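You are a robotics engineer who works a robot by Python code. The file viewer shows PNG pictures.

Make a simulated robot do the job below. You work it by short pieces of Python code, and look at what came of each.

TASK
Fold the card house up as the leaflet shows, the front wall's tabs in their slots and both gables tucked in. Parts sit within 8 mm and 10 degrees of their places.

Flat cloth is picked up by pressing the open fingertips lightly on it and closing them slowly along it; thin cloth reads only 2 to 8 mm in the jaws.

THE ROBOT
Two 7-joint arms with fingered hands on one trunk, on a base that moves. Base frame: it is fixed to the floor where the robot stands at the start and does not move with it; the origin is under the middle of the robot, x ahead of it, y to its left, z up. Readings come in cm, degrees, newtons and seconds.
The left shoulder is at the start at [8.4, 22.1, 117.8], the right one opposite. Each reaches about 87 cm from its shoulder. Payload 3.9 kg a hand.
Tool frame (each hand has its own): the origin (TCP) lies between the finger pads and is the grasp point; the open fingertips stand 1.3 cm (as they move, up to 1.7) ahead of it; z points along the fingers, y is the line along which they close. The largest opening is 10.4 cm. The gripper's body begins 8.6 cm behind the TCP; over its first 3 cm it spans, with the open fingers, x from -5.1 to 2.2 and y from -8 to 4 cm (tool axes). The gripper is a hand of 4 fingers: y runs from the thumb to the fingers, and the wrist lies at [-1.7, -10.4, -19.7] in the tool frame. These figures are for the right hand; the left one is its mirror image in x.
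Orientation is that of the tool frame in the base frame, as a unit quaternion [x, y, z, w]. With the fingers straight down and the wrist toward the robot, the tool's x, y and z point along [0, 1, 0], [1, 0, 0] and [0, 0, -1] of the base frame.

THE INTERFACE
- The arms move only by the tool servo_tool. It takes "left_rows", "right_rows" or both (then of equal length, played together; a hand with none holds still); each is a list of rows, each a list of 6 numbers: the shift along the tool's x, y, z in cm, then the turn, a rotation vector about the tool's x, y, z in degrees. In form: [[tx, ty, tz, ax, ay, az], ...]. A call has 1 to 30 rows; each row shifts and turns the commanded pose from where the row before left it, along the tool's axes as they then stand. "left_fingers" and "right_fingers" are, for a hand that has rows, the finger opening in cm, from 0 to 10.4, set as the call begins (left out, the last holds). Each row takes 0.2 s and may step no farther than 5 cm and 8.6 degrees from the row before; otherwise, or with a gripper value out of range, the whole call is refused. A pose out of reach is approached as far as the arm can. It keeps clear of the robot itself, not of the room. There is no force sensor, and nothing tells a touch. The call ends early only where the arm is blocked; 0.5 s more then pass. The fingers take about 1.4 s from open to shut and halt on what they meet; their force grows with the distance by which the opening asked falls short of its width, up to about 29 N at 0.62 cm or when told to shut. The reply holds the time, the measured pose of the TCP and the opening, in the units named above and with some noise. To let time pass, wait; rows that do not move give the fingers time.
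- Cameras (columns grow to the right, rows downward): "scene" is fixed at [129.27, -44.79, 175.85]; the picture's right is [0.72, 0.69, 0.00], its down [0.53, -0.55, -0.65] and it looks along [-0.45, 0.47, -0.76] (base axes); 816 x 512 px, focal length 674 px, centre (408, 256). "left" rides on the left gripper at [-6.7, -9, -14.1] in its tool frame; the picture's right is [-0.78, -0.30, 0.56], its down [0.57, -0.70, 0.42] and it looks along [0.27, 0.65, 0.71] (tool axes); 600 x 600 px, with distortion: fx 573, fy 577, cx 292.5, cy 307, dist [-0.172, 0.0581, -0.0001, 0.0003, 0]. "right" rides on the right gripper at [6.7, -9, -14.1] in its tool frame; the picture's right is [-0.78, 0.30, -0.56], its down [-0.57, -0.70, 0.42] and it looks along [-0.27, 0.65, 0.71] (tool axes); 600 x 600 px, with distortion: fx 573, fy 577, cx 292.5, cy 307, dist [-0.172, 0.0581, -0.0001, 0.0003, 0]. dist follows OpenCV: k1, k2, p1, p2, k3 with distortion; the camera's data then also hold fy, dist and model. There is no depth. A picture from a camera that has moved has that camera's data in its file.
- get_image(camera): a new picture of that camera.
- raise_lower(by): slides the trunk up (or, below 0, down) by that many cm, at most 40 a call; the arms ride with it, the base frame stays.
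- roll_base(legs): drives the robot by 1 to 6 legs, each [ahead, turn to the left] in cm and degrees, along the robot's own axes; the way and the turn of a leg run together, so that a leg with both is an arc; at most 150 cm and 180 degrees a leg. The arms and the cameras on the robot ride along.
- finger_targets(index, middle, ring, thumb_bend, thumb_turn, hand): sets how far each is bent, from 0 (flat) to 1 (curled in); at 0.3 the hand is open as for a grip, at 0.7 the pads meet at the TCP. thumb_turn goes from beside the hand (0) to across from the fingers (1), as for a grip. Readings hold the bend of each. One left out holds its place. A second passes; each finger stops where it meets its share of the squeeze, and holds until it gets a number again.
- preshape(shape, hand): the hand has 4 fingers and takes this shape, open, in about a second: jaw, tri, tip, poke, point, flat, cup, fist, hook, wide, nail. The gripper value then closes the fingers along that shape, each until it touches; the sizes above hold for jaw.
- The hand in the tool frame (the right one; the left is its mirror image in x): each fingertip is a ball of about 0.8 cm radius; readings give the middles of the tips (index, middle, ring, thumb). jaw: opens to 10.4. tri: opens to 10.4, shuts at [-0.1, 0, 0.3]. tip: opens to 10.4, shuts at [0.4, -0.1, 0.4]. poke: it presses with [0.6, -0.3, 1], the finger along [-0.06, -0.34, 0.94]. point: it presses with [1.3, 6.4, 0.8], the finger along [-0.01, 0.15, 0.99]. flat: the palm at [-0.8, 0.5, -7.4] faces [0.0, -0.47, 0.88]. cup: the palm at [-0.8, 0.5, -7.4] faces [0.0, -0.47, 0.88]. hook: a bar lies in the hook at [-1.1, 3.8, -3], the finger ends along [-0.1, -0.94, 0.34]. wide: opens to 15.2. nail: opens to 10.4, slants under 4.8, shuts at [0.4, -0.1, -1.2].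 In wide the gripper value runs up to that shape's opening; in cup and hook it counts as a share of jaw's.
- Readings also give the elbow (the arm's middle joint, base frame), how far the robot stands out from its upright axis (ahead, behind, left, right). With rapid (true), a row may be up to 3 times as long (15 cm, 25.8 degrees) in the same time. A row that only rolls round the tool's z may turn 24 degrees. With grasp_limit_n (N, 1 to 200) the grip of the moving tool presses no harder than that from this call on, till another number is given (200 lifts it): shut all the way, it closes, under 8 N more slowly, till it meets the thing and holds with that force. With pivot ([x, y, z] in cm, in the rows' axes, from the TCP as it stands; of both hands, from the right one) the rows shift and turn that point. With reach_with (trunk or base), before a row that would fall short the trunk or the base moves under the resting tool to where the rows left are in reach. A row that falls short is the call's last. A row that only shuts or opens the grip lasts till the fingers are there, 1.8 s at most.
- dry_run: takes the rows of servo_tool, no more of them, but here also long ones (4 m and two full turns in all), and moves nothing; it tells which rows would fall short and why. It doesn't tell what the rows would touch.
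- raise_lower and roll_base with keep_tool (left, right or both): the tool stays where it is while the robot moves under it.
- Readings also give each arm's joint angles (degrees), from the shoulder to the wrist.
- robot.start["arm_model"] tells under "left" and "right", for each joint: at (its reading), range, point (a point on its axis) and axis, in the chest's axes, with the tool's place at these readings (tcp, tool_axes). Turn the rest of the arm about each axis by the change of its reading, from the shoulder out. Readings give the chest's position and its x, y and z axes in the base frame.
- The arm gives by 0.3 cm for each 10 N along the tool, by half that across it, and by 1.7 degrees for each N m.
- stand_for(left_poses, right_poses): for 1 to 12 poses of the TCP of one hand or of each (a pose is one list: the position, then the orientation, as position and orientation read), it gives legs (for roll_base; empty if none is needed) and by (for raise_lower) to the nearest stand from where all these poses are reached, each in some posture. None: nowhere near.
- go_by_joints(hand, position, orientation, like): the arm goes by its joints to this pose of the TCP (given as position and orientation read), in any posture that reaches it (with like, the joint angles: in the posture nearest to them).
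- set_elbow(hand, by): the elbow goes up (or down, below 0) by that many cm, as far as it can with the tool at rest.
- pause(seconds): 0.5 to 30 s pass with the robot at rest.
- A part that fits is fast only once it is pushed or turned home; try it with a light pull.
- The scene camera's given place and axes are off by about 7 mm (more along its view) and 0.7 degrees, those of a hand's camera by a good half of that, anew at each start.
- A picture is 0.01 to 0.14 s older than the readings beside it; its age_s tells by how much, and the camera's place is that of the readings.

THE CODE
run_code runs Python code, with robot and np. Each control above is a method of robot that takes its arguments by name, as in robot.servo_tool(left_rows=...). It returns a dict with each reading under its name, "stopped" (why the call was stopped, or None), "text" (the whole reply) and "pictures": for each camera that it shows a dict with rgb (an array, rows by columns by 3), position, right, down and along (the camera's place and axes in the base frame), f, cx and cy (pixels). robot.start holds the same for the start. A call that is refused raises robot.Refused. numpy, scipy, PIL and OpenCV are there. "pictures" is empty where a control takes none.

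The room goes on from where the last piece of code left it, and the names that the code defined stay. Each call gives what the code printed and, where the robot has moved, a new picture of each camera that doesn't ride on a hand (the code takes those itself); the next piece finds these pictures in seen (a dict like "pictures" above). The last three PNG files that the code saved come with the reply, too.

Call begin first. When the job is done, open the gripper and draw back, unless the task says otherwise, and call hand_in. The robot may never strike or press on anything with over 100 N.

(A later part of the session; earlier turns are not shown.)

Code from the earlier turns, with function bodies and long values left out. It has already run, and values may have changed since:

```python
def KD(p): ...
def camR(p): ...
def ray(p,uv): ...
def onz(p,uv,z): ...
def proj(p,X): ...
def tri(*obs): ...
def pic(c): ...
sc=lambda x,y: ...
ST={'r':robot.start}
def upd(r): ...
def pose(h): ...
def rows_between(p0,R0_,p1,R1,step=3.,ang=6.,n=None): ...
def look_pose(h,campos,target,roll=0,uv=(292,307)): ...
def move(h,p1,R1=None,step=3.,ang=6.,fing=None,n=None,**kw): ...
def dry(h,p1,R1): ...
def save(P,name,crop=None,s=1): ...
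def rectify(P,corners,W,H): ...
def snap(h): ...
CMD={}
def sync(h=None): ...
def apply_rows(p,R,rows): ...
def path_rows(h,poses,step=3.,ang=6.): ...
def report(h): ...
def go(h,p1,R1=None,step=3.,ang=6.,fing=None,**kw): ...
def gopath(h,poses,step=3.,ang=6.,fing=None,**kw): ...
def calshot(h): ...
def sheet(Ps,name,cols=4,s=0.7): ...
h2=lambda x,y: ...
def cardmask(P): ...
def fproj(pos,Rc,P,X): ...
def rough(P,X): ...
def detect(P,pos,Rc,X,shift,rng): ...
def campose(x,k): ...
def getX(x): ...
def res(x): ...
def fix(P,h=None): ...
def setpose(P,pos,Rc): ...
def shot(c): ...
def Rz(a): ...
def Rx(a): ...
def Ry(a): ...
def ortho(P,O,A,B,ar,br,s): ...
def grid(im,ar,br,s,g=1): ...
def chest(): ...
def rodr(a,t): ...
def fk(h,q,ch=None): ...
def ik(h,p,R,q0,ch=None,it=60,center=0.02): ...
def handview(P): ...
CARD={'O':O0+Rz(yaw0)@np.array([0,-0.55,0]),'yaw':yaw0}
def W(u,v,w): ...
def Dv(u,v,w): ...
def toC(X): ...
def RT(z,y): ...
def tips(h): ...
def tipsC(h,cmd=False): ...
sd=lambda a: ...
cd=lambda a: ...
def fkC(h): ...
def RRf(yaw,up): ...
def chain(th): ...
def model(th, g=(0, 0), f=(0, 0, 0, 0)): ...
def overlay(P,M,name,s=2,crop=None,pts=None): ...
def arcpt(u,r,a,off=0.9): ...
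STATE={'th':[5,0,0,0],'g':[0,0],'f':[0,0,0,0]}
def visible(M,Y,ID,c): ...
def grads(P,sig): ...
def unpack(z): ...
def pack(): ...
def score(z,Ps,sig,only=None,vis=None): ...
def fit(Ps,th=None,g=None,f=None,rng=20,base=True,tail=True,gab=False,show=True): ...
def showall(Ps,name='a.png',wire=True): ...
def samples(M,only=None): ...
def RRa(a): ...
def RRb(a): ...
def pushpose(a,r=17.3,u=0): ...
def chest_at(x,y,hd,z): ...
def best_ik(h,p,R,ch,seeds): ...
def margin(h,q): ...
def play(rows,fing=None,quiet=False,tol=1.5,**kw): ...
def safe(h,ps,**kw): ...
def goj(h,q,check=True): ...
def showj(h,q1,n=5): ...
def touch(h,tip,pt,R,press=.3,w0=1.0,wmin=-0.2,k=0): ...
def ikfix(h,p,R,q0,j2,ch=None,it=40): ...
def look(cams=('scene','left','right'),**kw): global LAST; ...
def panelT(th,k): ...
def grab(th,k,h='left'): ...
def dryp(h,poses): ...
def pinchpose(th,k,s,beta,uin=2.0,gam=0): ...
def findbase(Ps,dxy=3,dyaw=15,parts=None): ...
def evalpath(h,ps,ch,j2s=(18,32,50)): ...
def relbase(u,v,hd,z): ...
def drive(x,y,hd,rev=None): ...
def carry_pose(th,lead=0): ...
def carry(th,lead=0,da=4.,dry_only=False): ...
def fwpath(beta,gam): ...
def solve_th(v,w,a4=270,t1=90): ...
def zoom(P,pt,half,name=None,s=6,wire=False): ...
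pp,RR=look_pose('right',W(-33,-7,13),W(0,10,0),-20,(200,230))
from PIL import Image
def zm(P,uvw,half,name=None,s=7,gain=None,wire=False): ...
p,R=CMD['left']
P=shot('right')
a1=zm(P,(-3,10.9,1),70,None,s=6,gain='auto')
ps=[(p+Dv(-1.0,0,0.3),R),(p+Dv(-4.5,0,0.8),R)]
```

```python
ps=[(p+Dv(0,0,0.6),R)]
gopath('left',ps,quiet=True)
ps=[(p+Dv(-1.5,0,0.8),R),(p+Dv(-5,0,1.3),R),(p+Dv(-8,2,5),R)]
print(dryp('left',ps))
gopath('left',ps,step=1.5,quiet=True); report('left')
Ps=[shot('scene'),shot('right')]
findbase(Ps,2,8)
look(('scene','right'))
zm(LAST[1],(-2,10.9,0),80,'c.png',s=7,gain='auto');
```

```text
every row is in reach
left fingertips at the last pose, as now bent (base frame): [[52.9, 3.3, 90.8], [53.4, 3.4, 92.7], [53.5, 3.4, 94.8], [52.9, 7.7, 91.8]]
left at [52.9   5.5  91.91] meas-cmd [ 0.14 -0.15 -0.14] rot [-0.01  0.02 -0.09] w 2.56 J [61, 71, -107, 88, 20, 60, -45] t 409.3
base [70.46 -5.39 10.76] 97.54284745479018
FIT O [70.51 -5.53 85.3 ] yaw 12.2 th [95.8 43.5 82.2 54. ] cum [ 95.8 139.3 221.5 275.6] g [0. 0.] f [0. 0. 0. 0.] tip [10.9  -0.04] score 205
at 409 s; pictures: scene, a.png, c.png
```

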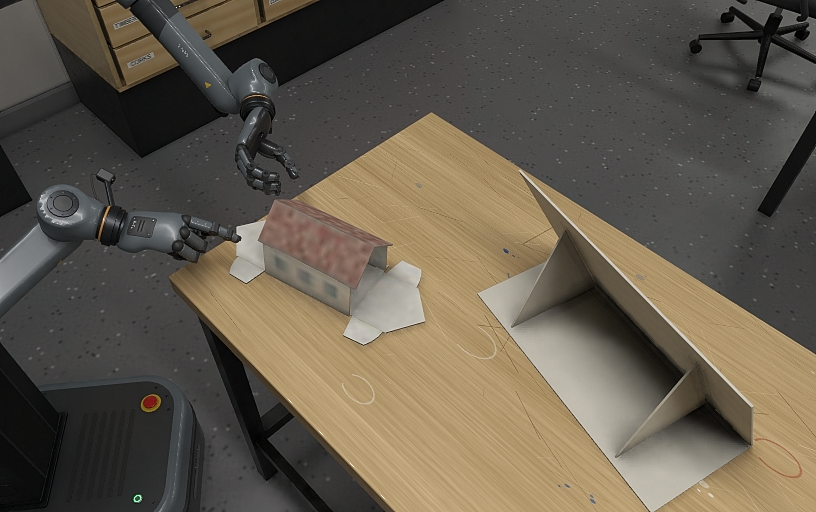

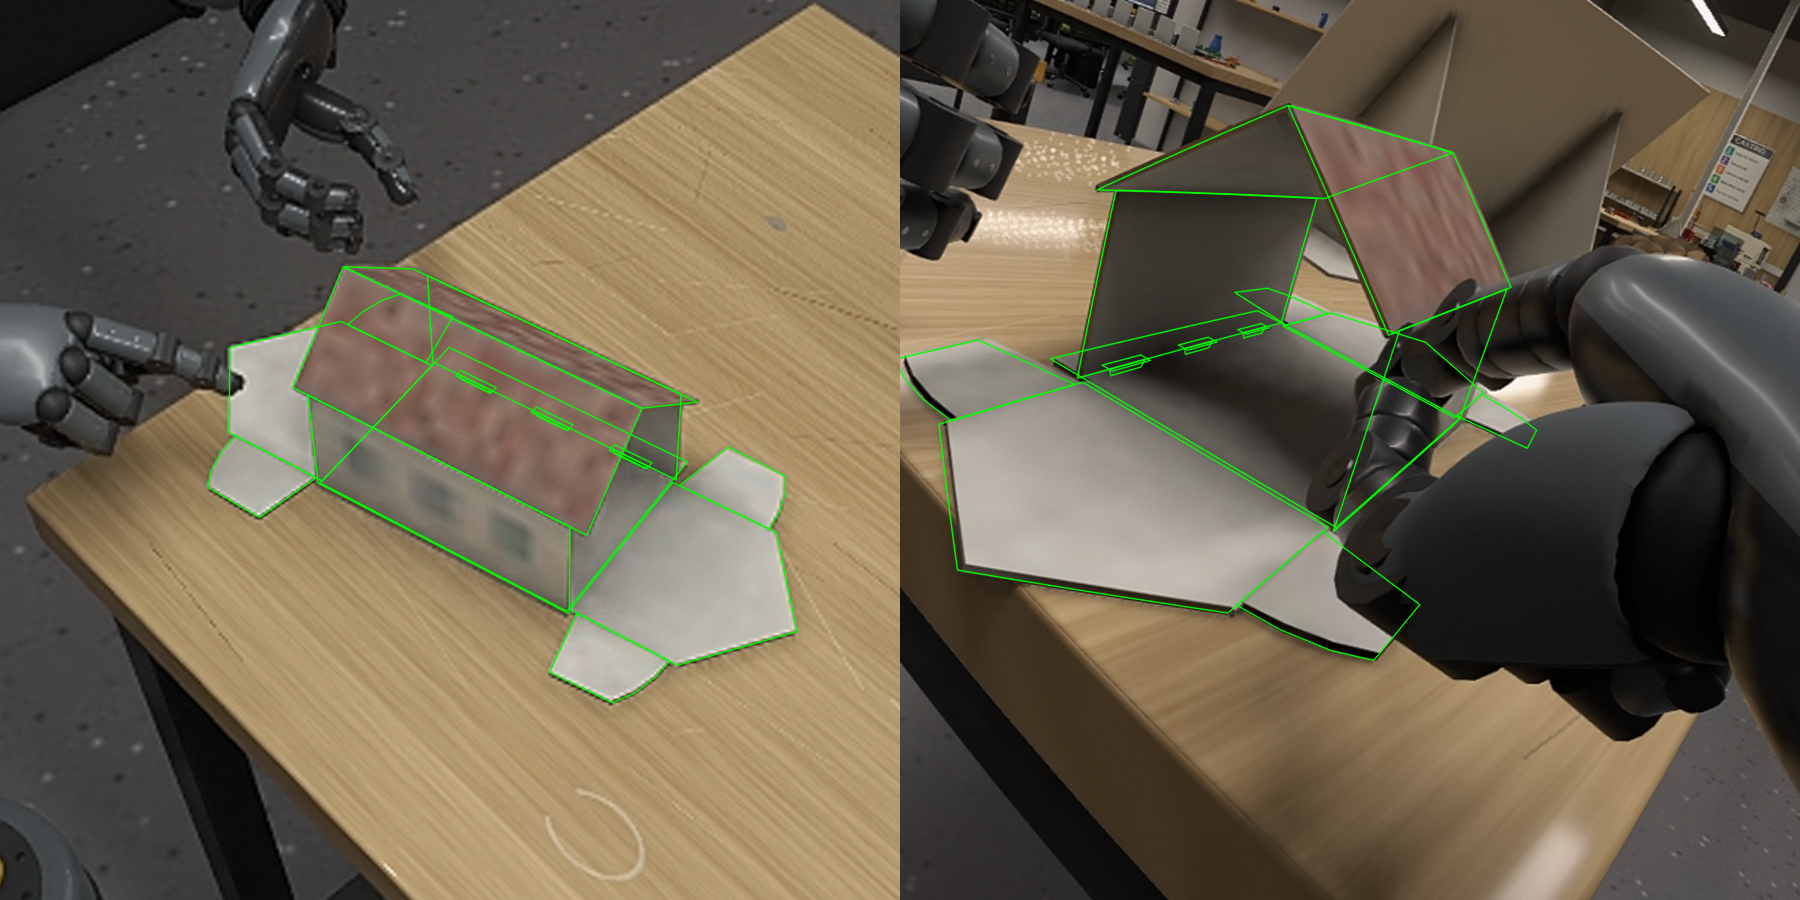

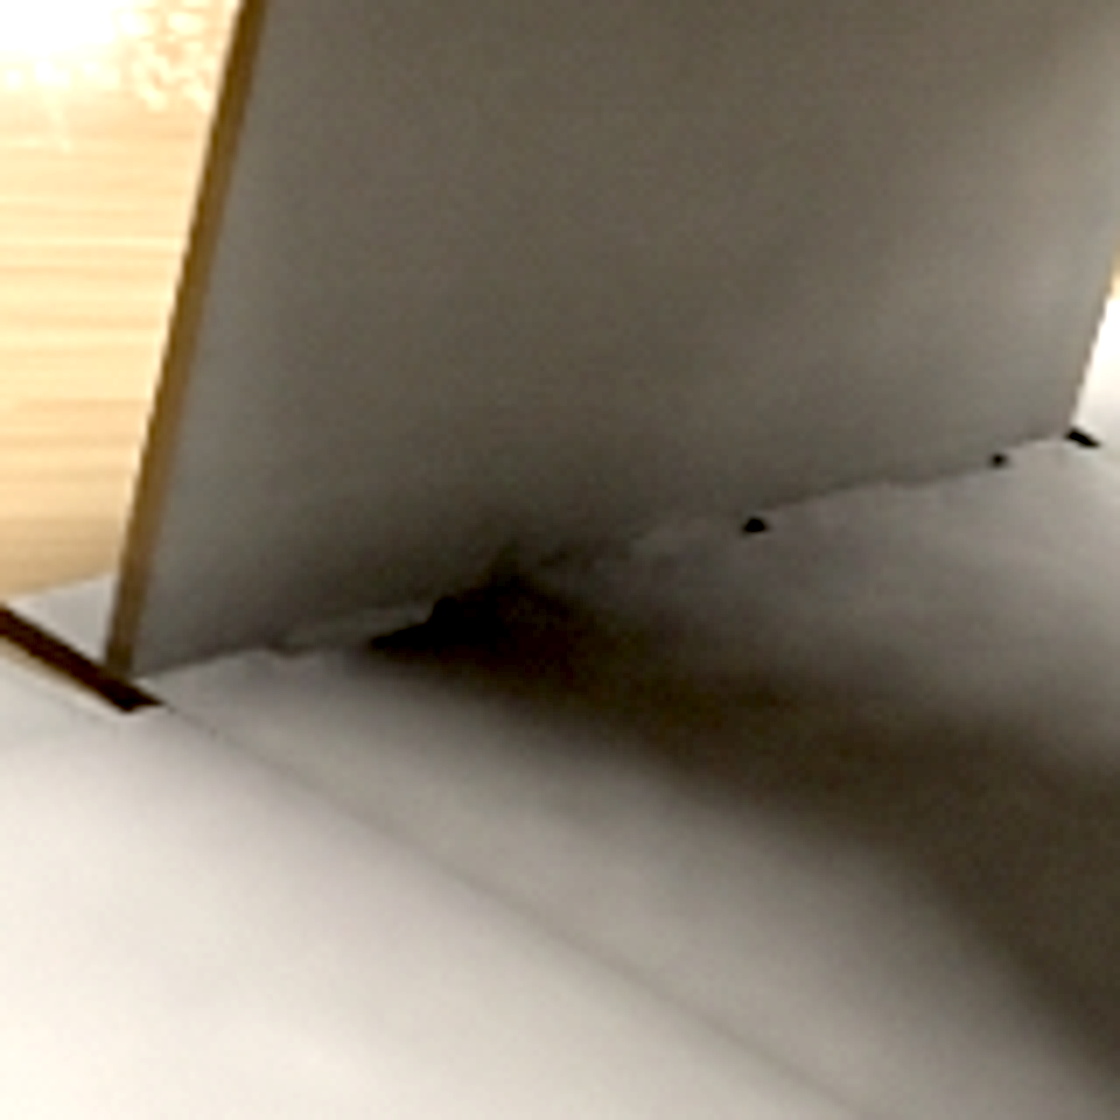

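```python
M=model(STATE['th'])
print(type(M))
for k,v in (M.items() if isinstance(M,dict) else enumerate(M)):
    print(k, np.round(np.array(v),2).tolist())
print([j['range'] for j in robot.start['arm_model']['left']['joints']] if 'joints' in robot.start['arm_model']['left'] else robot.start['arm_model']['left'])
print(ST['r']['text'][-1800:])
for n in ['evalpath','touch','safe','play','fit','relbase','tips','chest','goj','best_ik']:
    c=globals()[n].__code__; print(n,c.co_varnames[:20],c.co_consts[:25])
```

```text
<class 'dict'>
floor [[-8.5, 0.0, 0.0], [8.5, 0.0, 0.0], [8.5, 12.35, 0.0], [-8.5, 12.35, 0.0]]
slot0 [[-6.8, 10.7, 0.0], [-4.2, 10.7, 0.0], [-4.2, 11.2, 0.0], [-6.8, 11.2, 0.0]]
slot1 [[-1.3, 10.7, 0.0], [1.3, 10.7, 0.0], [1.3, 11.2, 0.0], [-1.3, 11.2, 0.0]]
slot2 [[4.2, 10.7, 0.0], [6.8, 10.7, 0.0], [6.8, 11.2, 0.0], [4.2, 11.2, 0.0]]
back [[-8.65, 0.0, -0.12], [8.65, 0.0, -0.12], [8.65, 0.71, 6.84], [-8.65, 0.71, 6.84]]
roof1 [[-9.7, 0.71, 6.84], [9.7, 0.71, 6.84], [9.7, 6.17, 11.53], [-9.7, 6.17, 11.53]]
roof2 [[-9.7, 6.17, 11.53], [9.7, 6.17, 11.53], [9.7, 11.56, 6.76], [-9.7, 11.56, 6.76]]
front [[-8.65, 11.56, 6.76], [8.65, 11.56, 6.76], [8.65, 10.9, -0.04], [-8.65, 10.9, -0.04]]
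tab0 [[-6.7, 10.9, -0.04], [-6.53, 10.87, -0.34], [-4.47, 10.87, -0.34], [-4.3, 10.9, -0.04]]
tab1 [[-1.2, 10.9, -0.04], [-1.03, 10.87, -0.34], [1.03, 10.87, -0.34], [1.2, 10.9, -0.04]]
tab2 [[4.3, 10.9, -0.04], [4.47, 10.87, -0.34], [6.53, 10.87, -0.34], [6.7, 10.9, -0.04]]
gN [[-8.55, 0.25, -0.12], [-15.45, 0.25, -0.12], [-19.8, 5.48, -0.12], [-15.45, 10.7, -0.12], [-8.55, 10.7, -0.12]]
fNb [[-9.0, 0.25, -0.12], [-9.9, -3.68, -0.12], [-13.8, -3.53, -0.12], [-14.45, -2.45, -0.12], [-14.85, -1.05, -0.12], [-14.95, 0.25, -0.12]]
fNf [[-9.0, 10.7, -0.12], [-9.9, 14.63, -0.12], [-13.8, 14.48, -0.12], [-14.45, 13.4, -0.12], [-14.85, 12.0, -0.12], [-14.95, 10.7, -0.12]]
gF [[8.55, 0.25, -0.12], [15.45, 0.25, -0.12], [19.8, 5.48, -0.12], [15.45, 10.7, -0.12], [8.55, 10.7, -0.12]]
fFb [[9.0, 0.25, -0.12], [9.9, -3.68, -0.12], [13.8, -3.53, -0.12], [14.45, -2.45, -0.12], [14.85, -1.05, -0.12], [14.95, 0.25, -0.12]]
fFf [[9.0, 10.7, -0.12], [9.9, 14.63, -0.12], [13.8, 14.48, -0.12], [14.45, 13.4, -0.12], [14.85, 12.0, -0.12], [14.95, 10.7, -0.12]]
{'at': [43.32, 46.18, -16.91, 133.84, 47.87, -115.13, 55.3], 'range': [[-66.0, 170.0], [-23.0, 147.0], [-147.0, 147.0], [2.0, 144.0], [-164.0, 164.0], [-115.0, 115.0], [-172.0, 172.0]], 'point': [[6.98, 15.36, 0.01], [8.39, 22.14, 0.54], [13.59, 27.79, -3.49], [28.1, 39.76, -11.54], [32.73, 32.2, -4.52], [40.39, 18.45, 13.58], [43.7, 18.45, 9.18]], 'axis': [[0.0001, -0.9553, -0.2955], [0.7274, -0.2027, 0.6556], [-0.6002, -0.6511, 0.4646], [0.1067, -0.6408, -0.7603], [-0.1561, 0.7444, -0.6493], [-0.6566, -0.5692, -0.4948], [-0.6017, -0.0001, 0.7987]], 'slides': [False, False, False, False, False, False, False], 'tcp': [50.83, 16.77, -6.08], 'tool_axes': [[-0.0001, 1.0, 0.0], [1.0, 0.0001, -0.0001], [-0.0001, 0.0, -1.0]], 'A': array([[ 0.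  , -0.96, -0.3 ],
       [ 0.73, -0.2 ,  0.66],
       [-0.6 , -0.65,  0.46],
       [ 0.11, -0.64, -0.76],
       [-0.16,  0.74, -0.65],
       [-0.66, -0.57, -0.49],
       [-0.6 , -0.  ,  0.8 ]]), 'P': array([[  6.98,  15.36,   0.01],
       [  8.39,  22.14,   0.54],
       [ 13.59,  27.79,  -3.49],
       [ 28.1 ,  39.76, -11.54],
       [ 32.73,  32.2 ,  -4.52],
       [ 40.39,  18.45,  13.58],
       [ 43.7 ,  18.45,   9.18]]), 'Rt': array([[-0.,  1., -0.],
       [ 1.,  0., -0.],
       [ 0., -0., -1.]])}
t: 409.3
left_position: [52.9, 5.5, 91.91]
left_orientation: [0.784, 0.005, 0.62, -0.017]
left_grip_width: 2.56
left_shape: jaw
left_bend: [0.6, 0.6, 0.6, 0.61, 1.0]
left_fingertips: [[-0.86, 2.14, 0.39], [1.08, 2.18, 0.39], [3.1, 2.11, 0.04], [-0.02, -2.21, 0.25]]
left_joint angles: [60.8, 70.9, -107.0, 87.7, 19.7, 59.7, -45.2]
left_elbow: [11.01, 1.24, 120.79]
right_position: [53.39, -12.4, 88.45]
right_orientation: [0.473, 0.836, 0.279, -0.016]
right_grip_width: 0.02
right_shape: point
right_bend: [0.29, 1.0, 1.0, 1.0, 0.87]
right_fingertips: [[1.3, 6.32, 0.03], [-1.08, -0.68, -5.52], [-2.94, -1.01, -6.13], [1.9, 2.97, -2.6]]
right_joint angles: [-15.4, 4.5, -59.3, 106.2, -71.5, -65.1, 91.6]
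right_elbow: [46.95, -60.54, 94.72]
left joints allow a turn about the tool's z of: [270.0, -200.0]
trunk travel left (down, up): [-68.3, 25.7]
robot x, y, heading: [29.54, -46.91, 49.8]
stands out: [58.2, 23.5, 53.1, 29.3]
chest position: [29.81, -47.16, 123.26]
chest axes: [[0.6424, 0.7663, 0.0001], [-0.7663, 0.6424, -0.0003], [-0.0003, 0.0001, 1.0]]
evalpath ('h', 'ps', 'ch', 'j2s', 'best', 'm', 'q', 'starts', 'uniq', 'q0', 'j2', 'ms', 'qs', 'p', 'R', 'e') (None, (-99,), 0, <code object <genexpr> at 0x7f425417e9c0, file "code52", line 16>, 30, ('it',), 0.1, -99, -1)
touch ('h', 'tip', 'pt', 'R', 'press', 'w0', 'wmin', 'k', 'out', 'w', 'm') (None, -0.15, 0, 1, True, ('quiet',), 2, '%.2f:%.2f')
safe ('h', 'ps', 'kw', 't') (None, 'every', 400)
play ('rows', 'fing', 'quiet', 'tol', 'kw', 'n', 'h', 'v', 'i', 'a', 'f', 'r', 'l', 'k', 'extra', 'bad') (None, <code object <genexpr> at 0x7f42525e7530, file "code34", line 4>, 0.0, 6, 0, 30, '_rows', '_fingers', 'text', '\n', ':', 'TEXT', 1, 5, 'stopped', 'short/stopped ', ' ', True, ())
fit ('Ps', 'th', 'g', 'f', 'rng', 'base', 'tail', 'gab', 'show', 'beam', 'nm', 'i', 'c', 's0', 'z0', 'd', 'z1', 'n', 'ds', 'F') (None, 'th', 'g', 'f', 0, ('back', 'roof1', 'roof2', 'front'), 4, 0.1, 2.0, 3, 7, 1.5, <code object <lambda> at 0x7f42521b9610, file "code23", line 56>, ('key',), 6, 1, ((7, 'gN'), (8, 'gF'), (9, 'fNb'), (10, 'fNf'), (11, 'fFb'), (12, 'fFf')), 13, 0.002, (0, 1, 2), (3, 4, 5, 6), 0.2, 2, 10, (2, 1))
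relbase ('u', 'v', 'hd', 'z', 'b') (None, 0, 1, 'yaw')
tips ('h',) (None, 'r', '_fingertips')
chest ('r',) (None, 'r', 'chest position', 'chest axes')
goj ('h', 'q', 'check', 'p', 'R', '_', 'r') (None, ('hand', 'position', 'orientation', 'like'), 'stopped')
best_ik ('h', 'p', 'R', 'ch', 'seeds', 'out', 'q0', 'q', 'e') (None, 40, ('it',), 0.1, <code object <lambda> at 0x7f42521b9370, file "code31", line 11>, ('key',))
at 409 s; pictures: none, as the robot has not moved
```

```python
TIPP={'right':np.array([1.3,6.32,0.03]),'left':np.array([-1.3,6.32,0.03])}
def ori(yaw,pitch,roll=0):
    # card-frame heading of the fingers (deg from +u toward +v), pitch down, roll about tool z
    z=np.array([cd(yaw)*cd(pitch),sd(yaw)*cd(pitch),-sd(pitch)]); y=np.array([cd(yaw)*sd(pitch),sd(yaw)*sd(pitch),cd(pitch)])
    return RT(z,y)@Rz(roll)
def at(uvw,R,tip): return (W(*uvw)-R@tip,R)
def flap_pt(end,side,f,ud=3.8,rho=2.6,off=1.0):
    # end -1 near,+1 far; side -1 back, +1 front
    v0=0.25 if side<0 else 10.7
    return (end*(8.55+ud), v0+side*(rho*cd(f)+off*sd(f)), -0.12+rho*sd(f)-off*cd(f))
def wch(x,y,hd,z): return (np.array([x+0.3*cd(hd),y+0.3*sd(hd),z]),Rz(hd))
print(chest())
CS=dict(CARD); 
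CARD['O']=np.array([62.05,-5.5,85.3]); CARD['yaw']=-2.0
TH6=np.array([0,-3.8,0.2])
try:
  for z in (123,113,103):
    ch=wch(29.5,-46.9,49.8,z)
    for nm,h,ps in [
      ('holdL','left',[at((-10.1,5.5,0.5),ori(10,78),TIPP['left'])]),
      ('holdR','right',[at((-10.1,3,0.5),ori(75,80),TIPP['right'])]),
      ('liftL','left',[at(flap_pt(-1,1,f),ori(-10,18),TH6) for f in (-15,50,105)]),
      ('liftR','right',[at(flap_pt(-1,-1,f),ori(45,18),TH6) for f in (-15,50,105)])]:
        b=evalpath(h,ps,ch)
        print(z,nm,round(b[0],1),np.round(b[1]).tolist() if len(b)>1 else None, [np.round(x).tolist() for x in b[2:]])
finally:
    CARD.update(CS)
print(CARD)
```

```text
(array([ 29.81, -47.16, 123.26]), array([[ 0.64, -0.77, -0.  ],
       [ 0.77,  0.64,  0.  ],
       [ 0.  , -0.  ,  1.  ]]))
123 holdL 35 [-12, 18, 6, 109, -125, 64, 130] [[-12, 18, 6, 109, -125, 64, 130]]
123 holdR 32 [12, 18, -64, 112, -17, -68, 51] [[12, 18, -64, 112, -17, -68, 51]]
123 liftL 43 [23, 50, -65, 65, 25, 72, 29] [[11, 50, -45, 78, 9, 63, 37]]
123 liftR -99 None []
113 holdL 24 [-6, 18, 12, 120, -126, 80, 141] [[-6, 18, 12, 120, -126, 80, 141]]
113 holdR 20 [21, 18, -62, 124, -8, -85, 50] [[21, 18, -62, 124, -8, -85, 50]]
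113 liftL 51 [9, 50, -34, 83, 1, 59, 48] [[3, 50, -26, 93, -4, 53, 54]]
113 liftR -99 None []
103 holdL 18 [8, 18, 19, 126, -126, 96, 151] [[8, 18, 19, 126, -126, 96, 151]]
103 holdR 12 [37, 18, -57, 132, 6, -100, 54] [[37, 18, -57, 132, 6, -100, 54]]
103 liftL 46 [5, 32, -3, 90, -37, 59, 81] [[3, 32, 0, 98, -41, 55, 89]]
103 liftR -99 None []
{'O': array([70.51, -5.53, 85.3 ]), 'yaw': np.float64(12.245987997451827)}
at 409 s; pictures: none, as the robot has not moved
```

```python
CS=dict(CARD); 
CARD['O']=np.array([62.05,-5.5,85.3]); CARD['yaw']=-2.0
import time
t0=time.time()
try:
  for (x,y,hd,z) in [(5,-5,0,115),(0,-5,0,115),(8,-20,15,115),(12,-30,25,115),(5,-15,10,108),(20,-42,35,118)]:
    ch=wch(x,y,hd,z); out=[]
    for nm,h,ps in [
      ('holdL','left',[at((-10.1,5.5,0.5),ori(-10,78),TIPP['left'])]),
      ('holdR','right',[at((-10.1,3,0.5),ori(50,80),TIPP['right'])]),
      ('liftL','left',[at(flap_pt(-1,1,f),ori(-25,18),TH6) for f in (-15,105)]),
      ('liftR','right',[at(flap_pt(-1,-1,f),ori(35,18),TH6) for f in (-15,105)])]:
        b=evalpath(h,ps,ch)
        out.append((nm,round(b[0]),np.round(b[1]).astype(int).tolist() if b[0]>-99 else None))
    print((x,y,hd,z),out)
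finally:
    CARD.update(CS)
print(time.time()-t0)
```

```text
(5, -5, 0, 115) [('holdL', 5, [-16, 18, -43, 139, -21, -72, 29]), ('holdR', 14, [-1, 18, -13, 124, -142, 74, 158]), ('liftL', 20, [-31, 18, -23, 116, -10, 29, 15]), ('liftR', 20, [6, 50, -55, 108, -119, -44, 152])]
(0, -5, 0, 115) [('holdL', 11, [-6, 18, -38, 133, -13, -73, 30]), ('holdR', 18, [7, 18, -30, 126, 26, -74, -5]), ('liftL', 25, [-22, 18, -23, 111, -5, 26, 15]), ('liftR', 22, [-15, 18, -37, 112, 13, 20, -7])]
(8, -20, 15, 115) [('holdL', 8, [-17, 18, -2, 135, -148, 69, 164]), ('holdR', 12, [1, 18, -48, 132, -3, -75, 21]), ('liftL', 34, [-20, 18, -10, 101, -35, 46, 52]), ('liftR', 34, [-3, 32, -54, 105, -115, -48, 129])]
(12, -30, 25, 115) [('holdL', 18, [-12, 18, 6, 126, -133, 72, 148]), ('holdR', 17, [10, 18, -57, 127, -13, -80, 41]), ('liftL', 42, [-10, 32, -15, 92, -22, 53, 53]), ('liftR', 41, [-6, 18, -55, 99, -117, -53, 118])]
(5, -15, 10, 108) [('holdL', -99, None), ('holdR', 6, [10, 18, -39, 138, 12, -86, 16]), ('liftL', 23, [-22, 18, -11, 115, -39, 32, 57]), ('liftR', 23, [-9, 32, -40, 117, -117, -29, 131])]
(20, -42, 35, 118) [('holdL', 35, [-8, 50, -3, 109, -100, 52, 137]), ('holdR', 27, [35, 18, -76, 113, -9, -88, 76]), ('liftL', 45, [9, 50, -38, 73, 4, 70, 44]), ('liftR', -99, None)]
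4.536369323730469
at 409 s; pictures: none, as the robot has not moved
```

```python
from scipy.spatial.transform import Rotation as Rot
def rows_from(h,ps):
    p0,R0=CMD[h]; out=[]
    for p1,R1 in ps:
        out.append(list(R0.T@(p1-p0))+list(np.degrees(Rot.from_matrix(R0.T@R1).as_rotvec())))
        p0,R0=p1,R1
    return [[float(x) for x in r] for r in out]
def with_card(c,fn):
    cs=dict(CARD); CARD.update(c)
    try: return fn()
    finally: CARD.update(cs)
def card_interp(c0,c1,s):
    m=np.array([0,5.5,0]); a=c0['O']+Rz(c0['yaw'])@m; b=c1['O']+Rz(c1['yaw'])@m
    y=c0['yaw']+(c1['yaw']-c0['yaw'])*s
    return {'O':a+(b-a)*s-Rz(y)@m,'yaw':y}
C1={'O':np.array([62.05,-5.5,85.3]),'yaw':-2.0}
C0=dict(CARD)
ch=chest()
fl=lambda: at((-10.1,5.5,0.5),ori(5,78),TIPP['left'])
fr=lambda: at((13.5,5.5,0.5),ori(85,80),TIPP['right'])
for h,f in (('left',fl),('right',fr)):
    b=evalpath(h,[with_card(card_interp(C0,C1,s),f) for s in (0,0.5,1)],ch)
    print(h,b)
upd(robot.preshape(shape='point',hand='left')); report('left')
pl,Rl=fl(); pr,Rr=fr()
print(dryp('left',[(CMD['left'][0]+np.array([-2,0,6]),CMD['left'][1]),(pl+Dv(-3,0,8),Rl),(pl,Rl)]))
print(dryp('right',[(CMD['right'][0]+np.array([0,-8,8]),CMD['right'][1]),(pr+Dv(-8,-18,10),Rr),(pr+Dv(0,0,8),Rr),(pr,Rr)]))
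```

```text
left (21, [-8, 18, -25, 122, 17, -57, -4], [-10, 18, -5, 122, 46, -69, -36])
right (44, [36, 32, -32, 76, 64, -49, -26], [20, 32, -36, 100, 29, -49, 12])
left at [52.94  5.54 91.87] meas-cmd [ 0.18 -0.11 -0.18] rot [-0.01  0.02 -0.09] w 0.0 J [61, 71, -107, 88, 20, 60, -45] t 410.9
every row is in reach
left fingertips at the last pose, as now bent (base frame): [[60.0, -2.2, 86.0], [51.1, -2.5, 89.4], [50.2, -0.8, 89.5], [57.2, -4.0, 87.2]]
right hand would fall short: row 7, 8, 10, 11, 12, 13 (row 7: the arm would meet the robot's body; short by 1.7 cm and 0.0 degrees; another posture of the arm reaches the last pose; with reach_with the robot looks for a place from which the rows are in reach)
right fingertips at the last pose, as now bent (base frame): [[82.6, 2.7, 85.8], [85.9, -4.8, 90.1], [87.9, -5.0, 90.6], [82.5, -1.1, 87.8]]
at 411 s; pictures: scene
```

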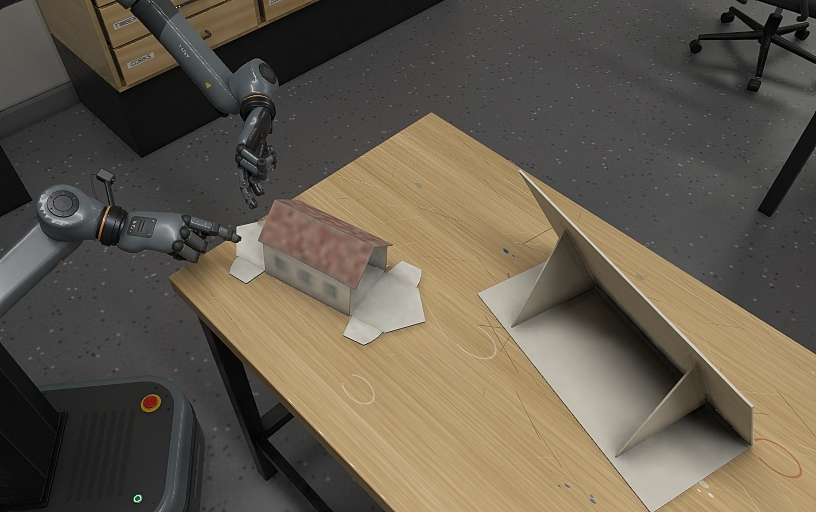

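```python
p,R=CMD['right']
ps=[(p+np.array([0,-2,20]),R),(pr+Dv(-10,-4,22),Rr),(pr+Dv(0,0,18),Rr),(pr+Dv(0,0,4),Rr)]
t=dryp('right',ps); print(t)
if t.startswith('every'):
    gopath('right',ps)
    psl=[(CMD['left'][0]+np.array([-2,0,6]),CMD['left'][1]),(pl+Dv(-3,0,8),Rl),(pl+Dv(-1,0,3),Rl)]
    safe('left',psl)
    look(('scene','left','right'))
```

```text
every row is in reach
right fingertips at the last pose, as now bent (base frame): [[82.5, 2.6, 89.9], [85.9, -4.9, 94.2], [87.8, -5.0, 94.6], [82.5, -1.1, 91.9]]
right at [84.55 -3.4  88.75] meas-cmd [-0.07 -0.09  0.02] rot [-0.21 -0.18 -0.12] w 0.02 J [32, 20, -14, 80, 50, -64, -30] t 418.3
left at [52.19 -3.11 87.26] meas-cmd [-0.02 -0.01 -0.26] rot [-0.14 -0.18 -0.08] w 0.0 J [2, 48, -38, 128, 18, -48, 26] t 425.3
FIT O [70.7  -5.55 85.3 ] yaw 12.2 th [96.2 43.7 81.7 55.2] cum [ 96.2 139.9 221.6 276.8] g [0. 0.] f [0. 0. 0. 0.] tip [10.83 -0.08] score 200
at 425 s; pictures: scene, a.png, b.png
```

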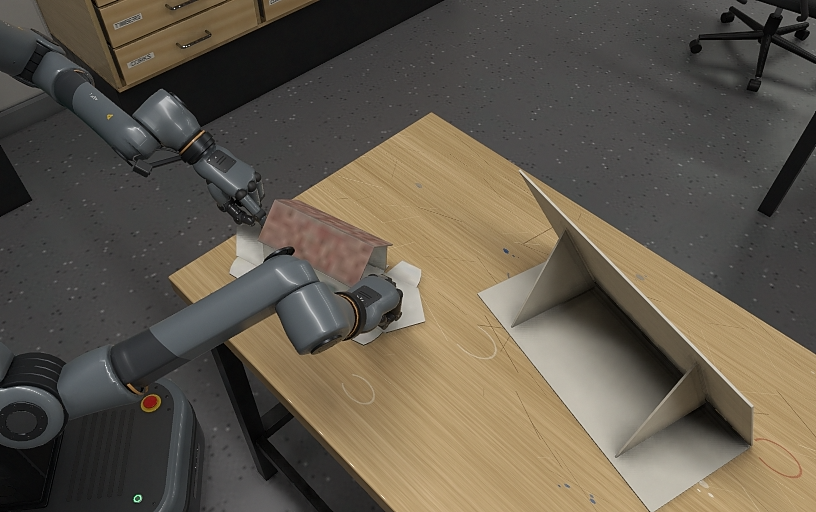

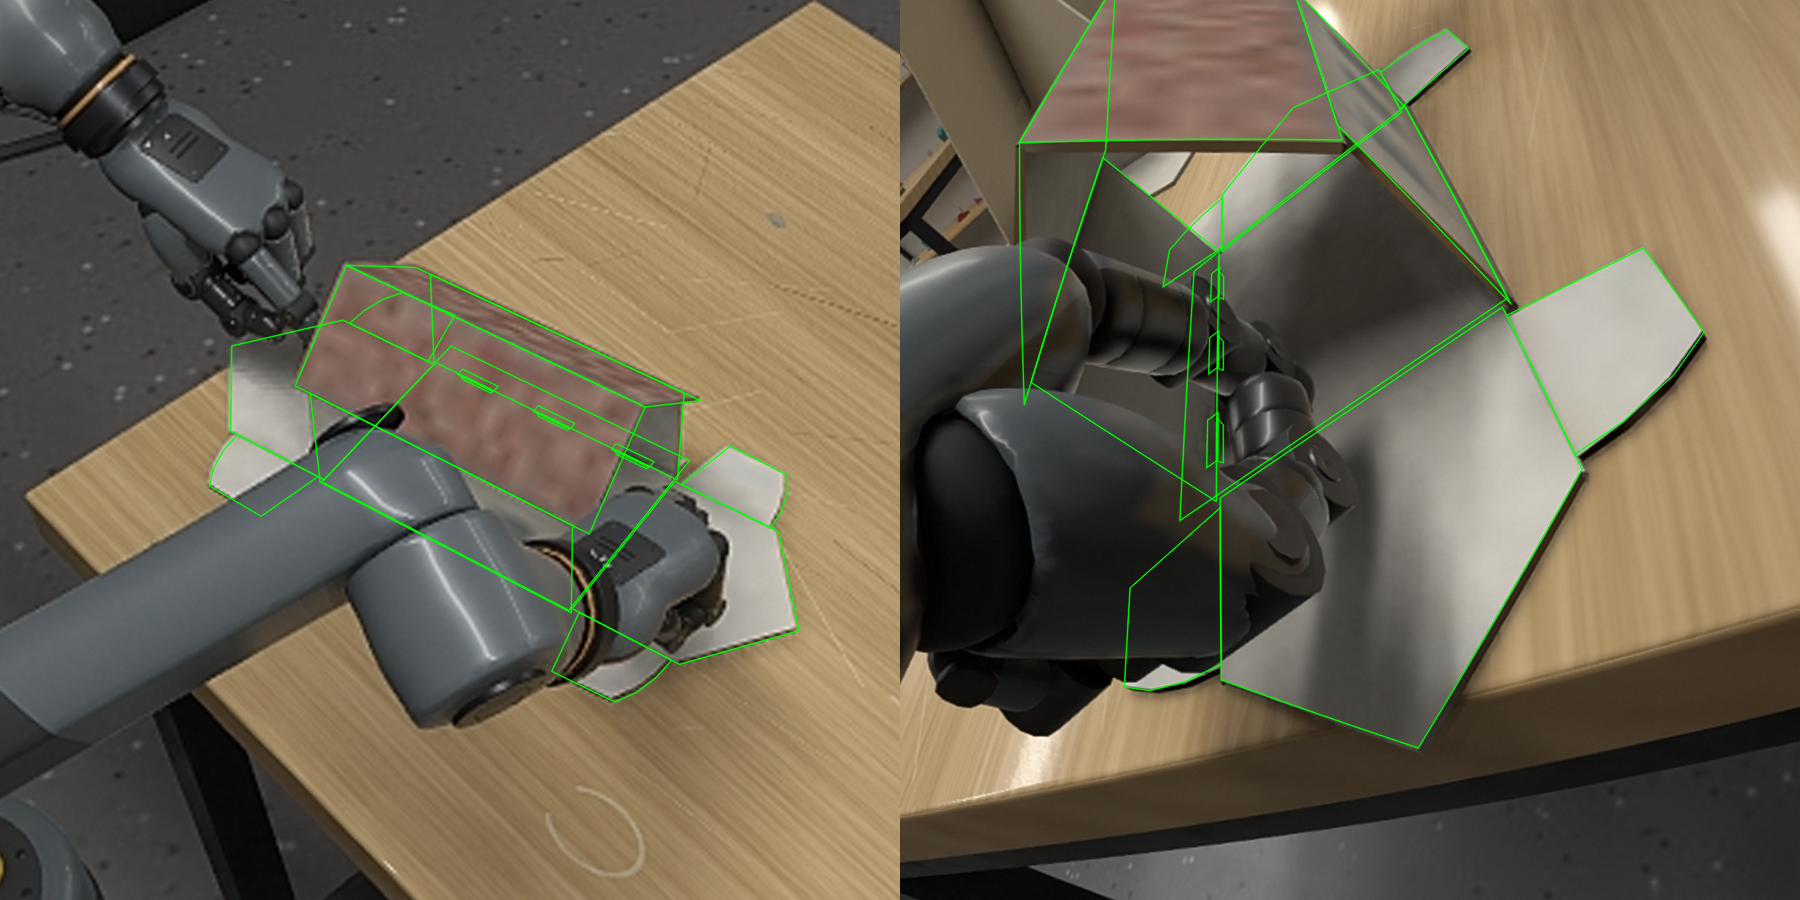

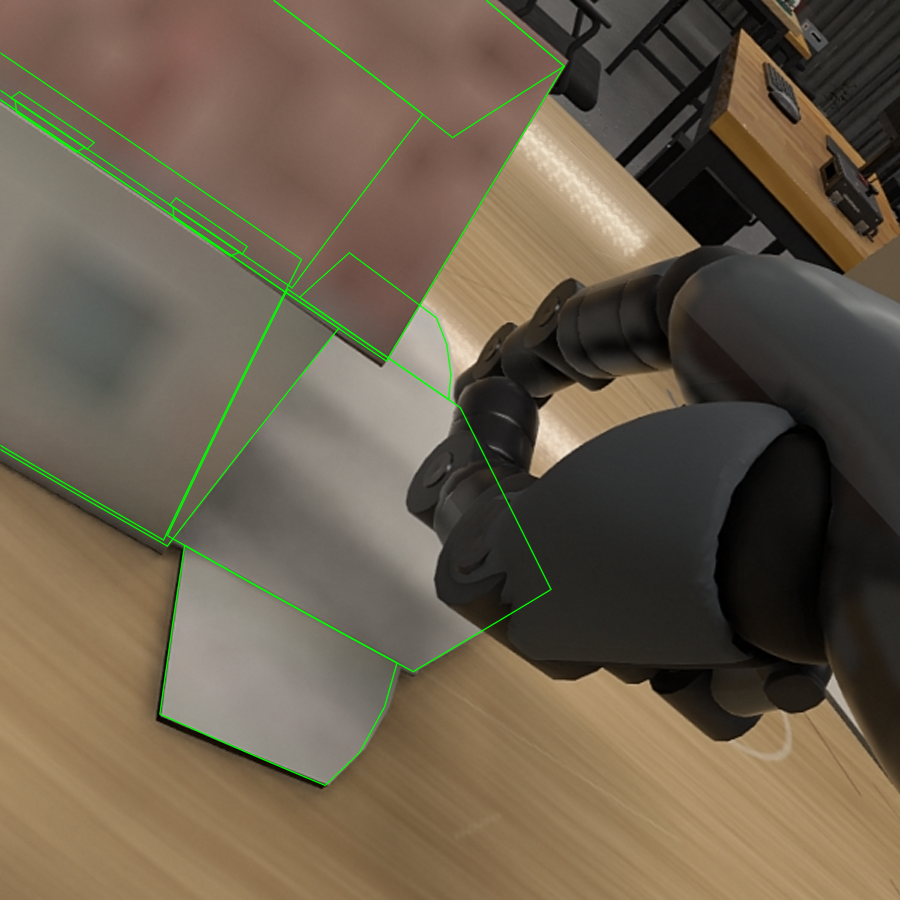

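```python
PL=LAST[1]
for uv in [(2,545),(200,497),(450,433),(598,398)]:
    print(onz(PL,uv,85.0))
RL=ori(5,78); RR_=ori(85,80)
print(touch('left',TIPP['left'],(-10.1,5.5),RL,0.15,1.2))
print(touch('right',TIPP['right'],(13.5,5.5),RR_,0.15,1.2))
print(tipsC('left')[0],tipsC('right')[0]); report('left'); report('right')
```

```text
[51.79 17.22 85.  ]
[51.69  2.19 85.  ]
[51.43 -7.83 85.  ]
[ 51.09 -11.96  85.  ]
['1.20:0.99', '1.05:0.76', '0.90:0.73', '0.75:0.75', '0.60:0.71', '0.45:0.69'] [-1.37  6.41 -0.13]
None
['1.20:1.34', '1.05:1.07', '0.90:0.88', '0.75:0.77', '0.60:0.51', '0.45:0.55', '0.30:0.67'] [ 1.35  6.44 -0.16]
None
[-9.99  5.5   0.63] [13.5   5.45  0.67]
left at [53.52 -2.91 84.51] meas-cmd [ 0.16 -0.01  0.04] rot [ 0.01 -0.73  0.03] w 9.6 J [2, 44, -40, 122, 15, -44, 26] t 433.7
right at [84.85 -3.46 84.66] meas-cmd [ 0.05 -0.13  0.13] rot [ 0.36 -0.13 -0.22] w 0.02 J [32, 19, -14, 74, 51, -59, -34] t 433.7
at 434 s; pictures: scene
```

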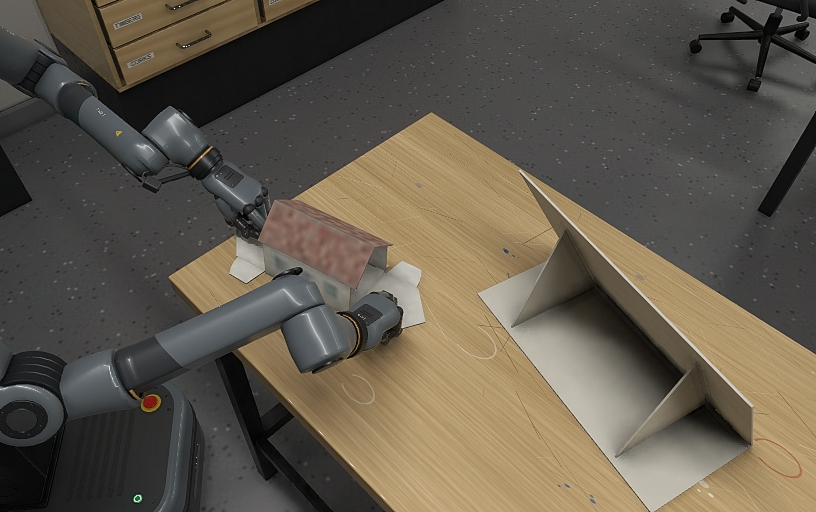

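```python
C1={'O':np.array([62.4,-5.5,85.3]),'yaw':-1.5}
def drag(hands,c1,s1=1.0,n=12,dyaw={}):
    c0=dict(CARD); rows={}
    for h in hands:
        p,R=CMD[h]; tip=p+R@TIPP[h]
        rel=Rz(-c0['yaw'])@(tip-c0['O']); ps=[]
        for s in np.linspace(0,s1,n+1)[1:]:
            c=card_interp(c0,c1,s); R1=Rz(c['yaw']-c0['yaw']+dyaw.get(h,0)*s)@R
            ps.append((c['O']+Rz(c['yaw'])@rel-R1@TIPP[h],R1))
        rows[h]=rows_from(h,ps)
    t=robot.dry_run(**{h+'_rows':r for h,r in rows.items()})['text']
    if 'short' in t: print(t); return False
    play(rows,quiet=True); CARD.update(card_interp(c0,c1,s1)); 
    for h in hands: report(h)
    return True
drag(['left','right'],C1,0.5,10)
print(CARD)
look(('scene','left'))
```

```text
left at [49.8  -1.02 84.38] meas-cmd [ 0.14 -0.15 -0.09] rot [-0.07 -0.56  0.07] w 9.6 J [2, 57, -39, 124, 30, -35, 18] t 436.3
right at [80.91 -5.01 84.81] meas-cmd [0.09 0.04 0.28] rot [ 0.33 -0.02 -0.14] w 9.61 J [22, 16, -16, 88, 38, -59, -20] t 436.3
{'O': array([66.55, -5.56, 85.3 ]), 'yaw': np.float64(5.3639478962851825)}
FIT O [67.1  -5.77 85.3 ] yaw 6.3 th [96.3 44.3 80.3 57. ] cum [ 96.3 140.6 221.  278. ] g [0. 0.] f [0. 0. 0. 0.] tip [10.82 -0.08] score 178
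at 436 s; pictures: scene, a.png
```

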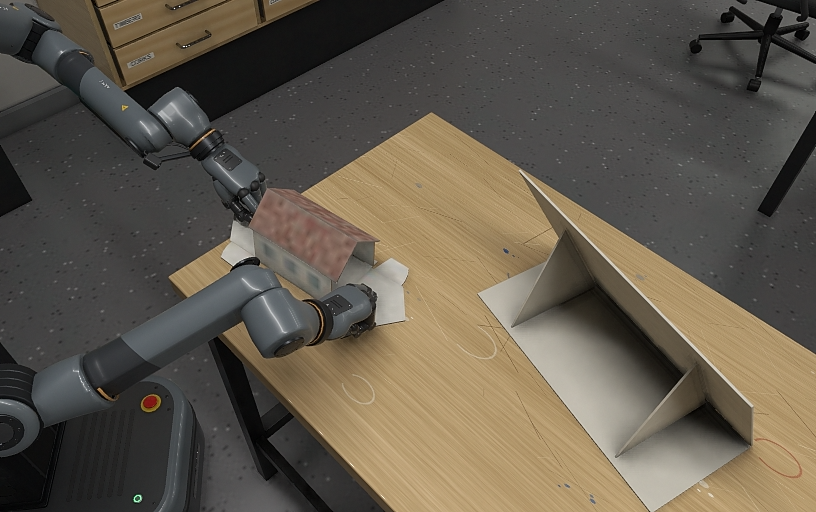

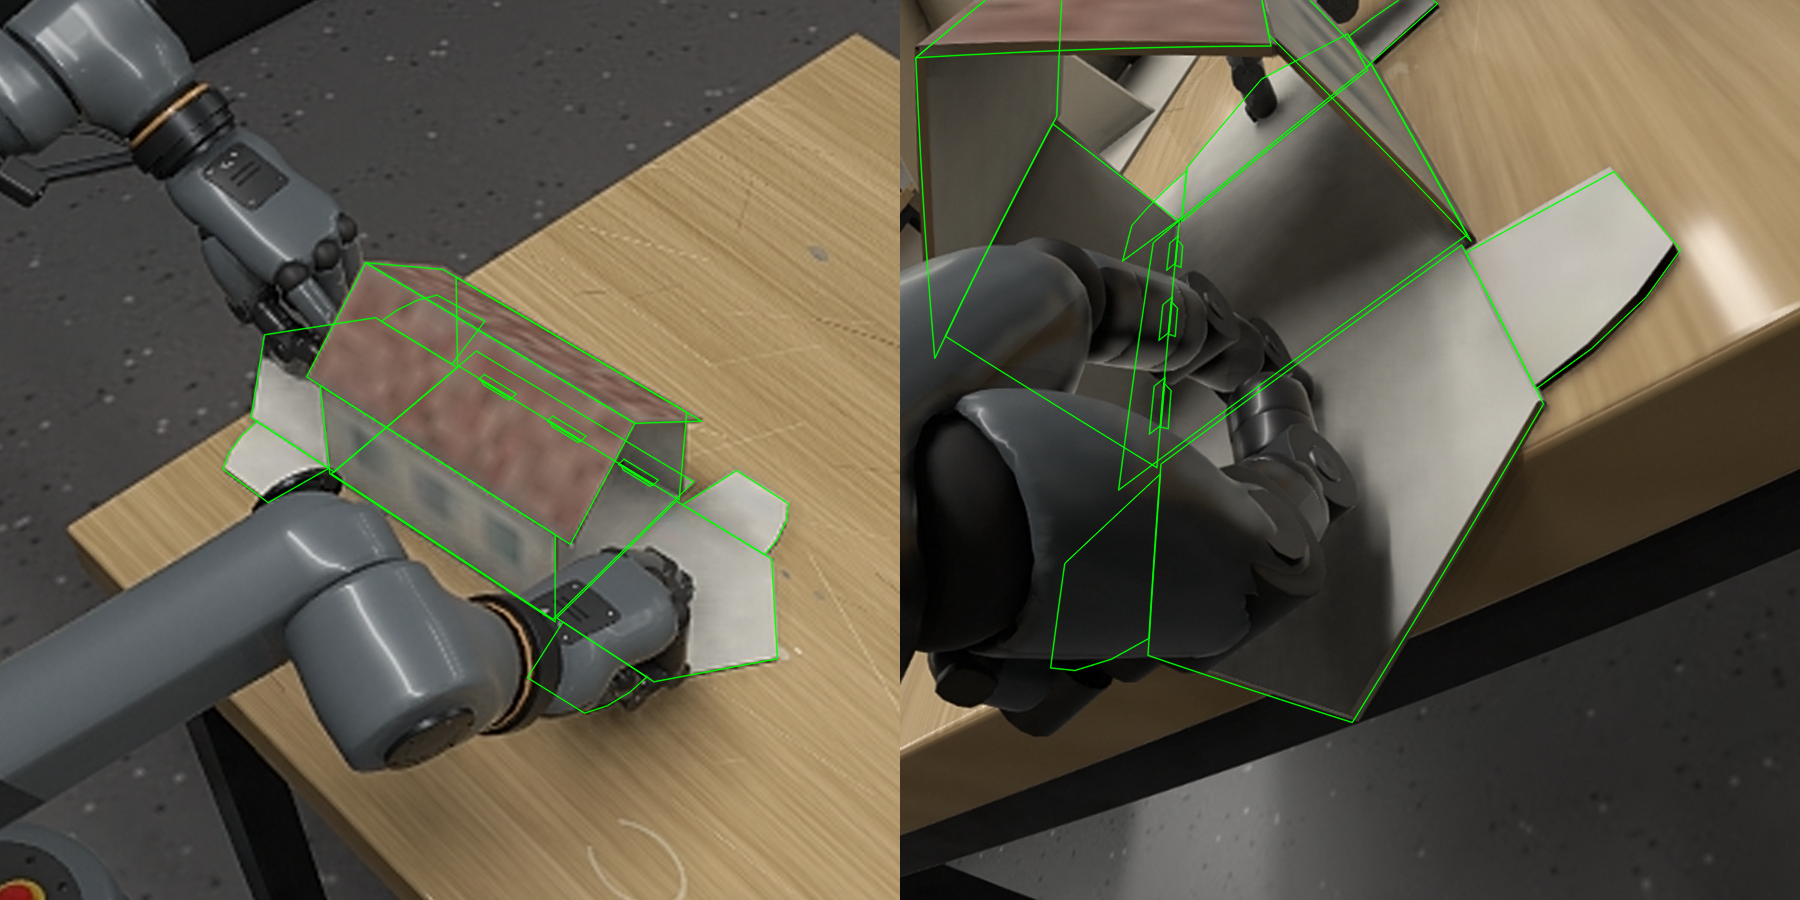

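```python
drag(['left','right'],C1,1.0,10)
look(('scene','left'))
print(tipsC('left')[0],tipsC('right')[0])
rows={h:rows_from(h,[(CMD[h][0]+np.array([0,0,d]),CMD[h][1]) for d in (0.3,0.8,2)]) for h in ('left','right')}
play(rows,quiet=True)
look(('scene','left','right'))
PL=LAST[1]
```

```text
left at [45.8   1.6  84.49] meas-cmd [ 0.01 -0.14  0.02] rot [ 0.   -0.58 -0.09] w 0.0 J [7, 73, -42, 124, 53, -23, 3] t 438.8
right at [76.15 -6.77 84.79] meas-cmd [ 0.06 -0.12  0.26] rot [ 0.56 -0.19 -0.03] w 0.0 J [13, 13, -20, 99, 22, -59, -7] t 438.8
FIT O [63.03 -5.55 85.3 ] yaw -0.4 th [95.6 43.8 80.4 57.9] cum [ 95.6 139.5 219.9 277.7] g [0. 0.] f [0. 0. 0. 0.] tip [10.77  0.14] score 182
[-11.07   6.08   0.59] [12.55  5.13  0.63]
FIT O [62.94 -5.65 85.3 ] yaw -0.9 th [95.8 43.3 81.1 58.8] cum [ 95.8 139.1 220.1 278.9] g [0. 0.] f [0. 0. 0. 0.] tip [10.59  0.17] score 215
at 440 s; pictures: scene, a.png, b.png
```

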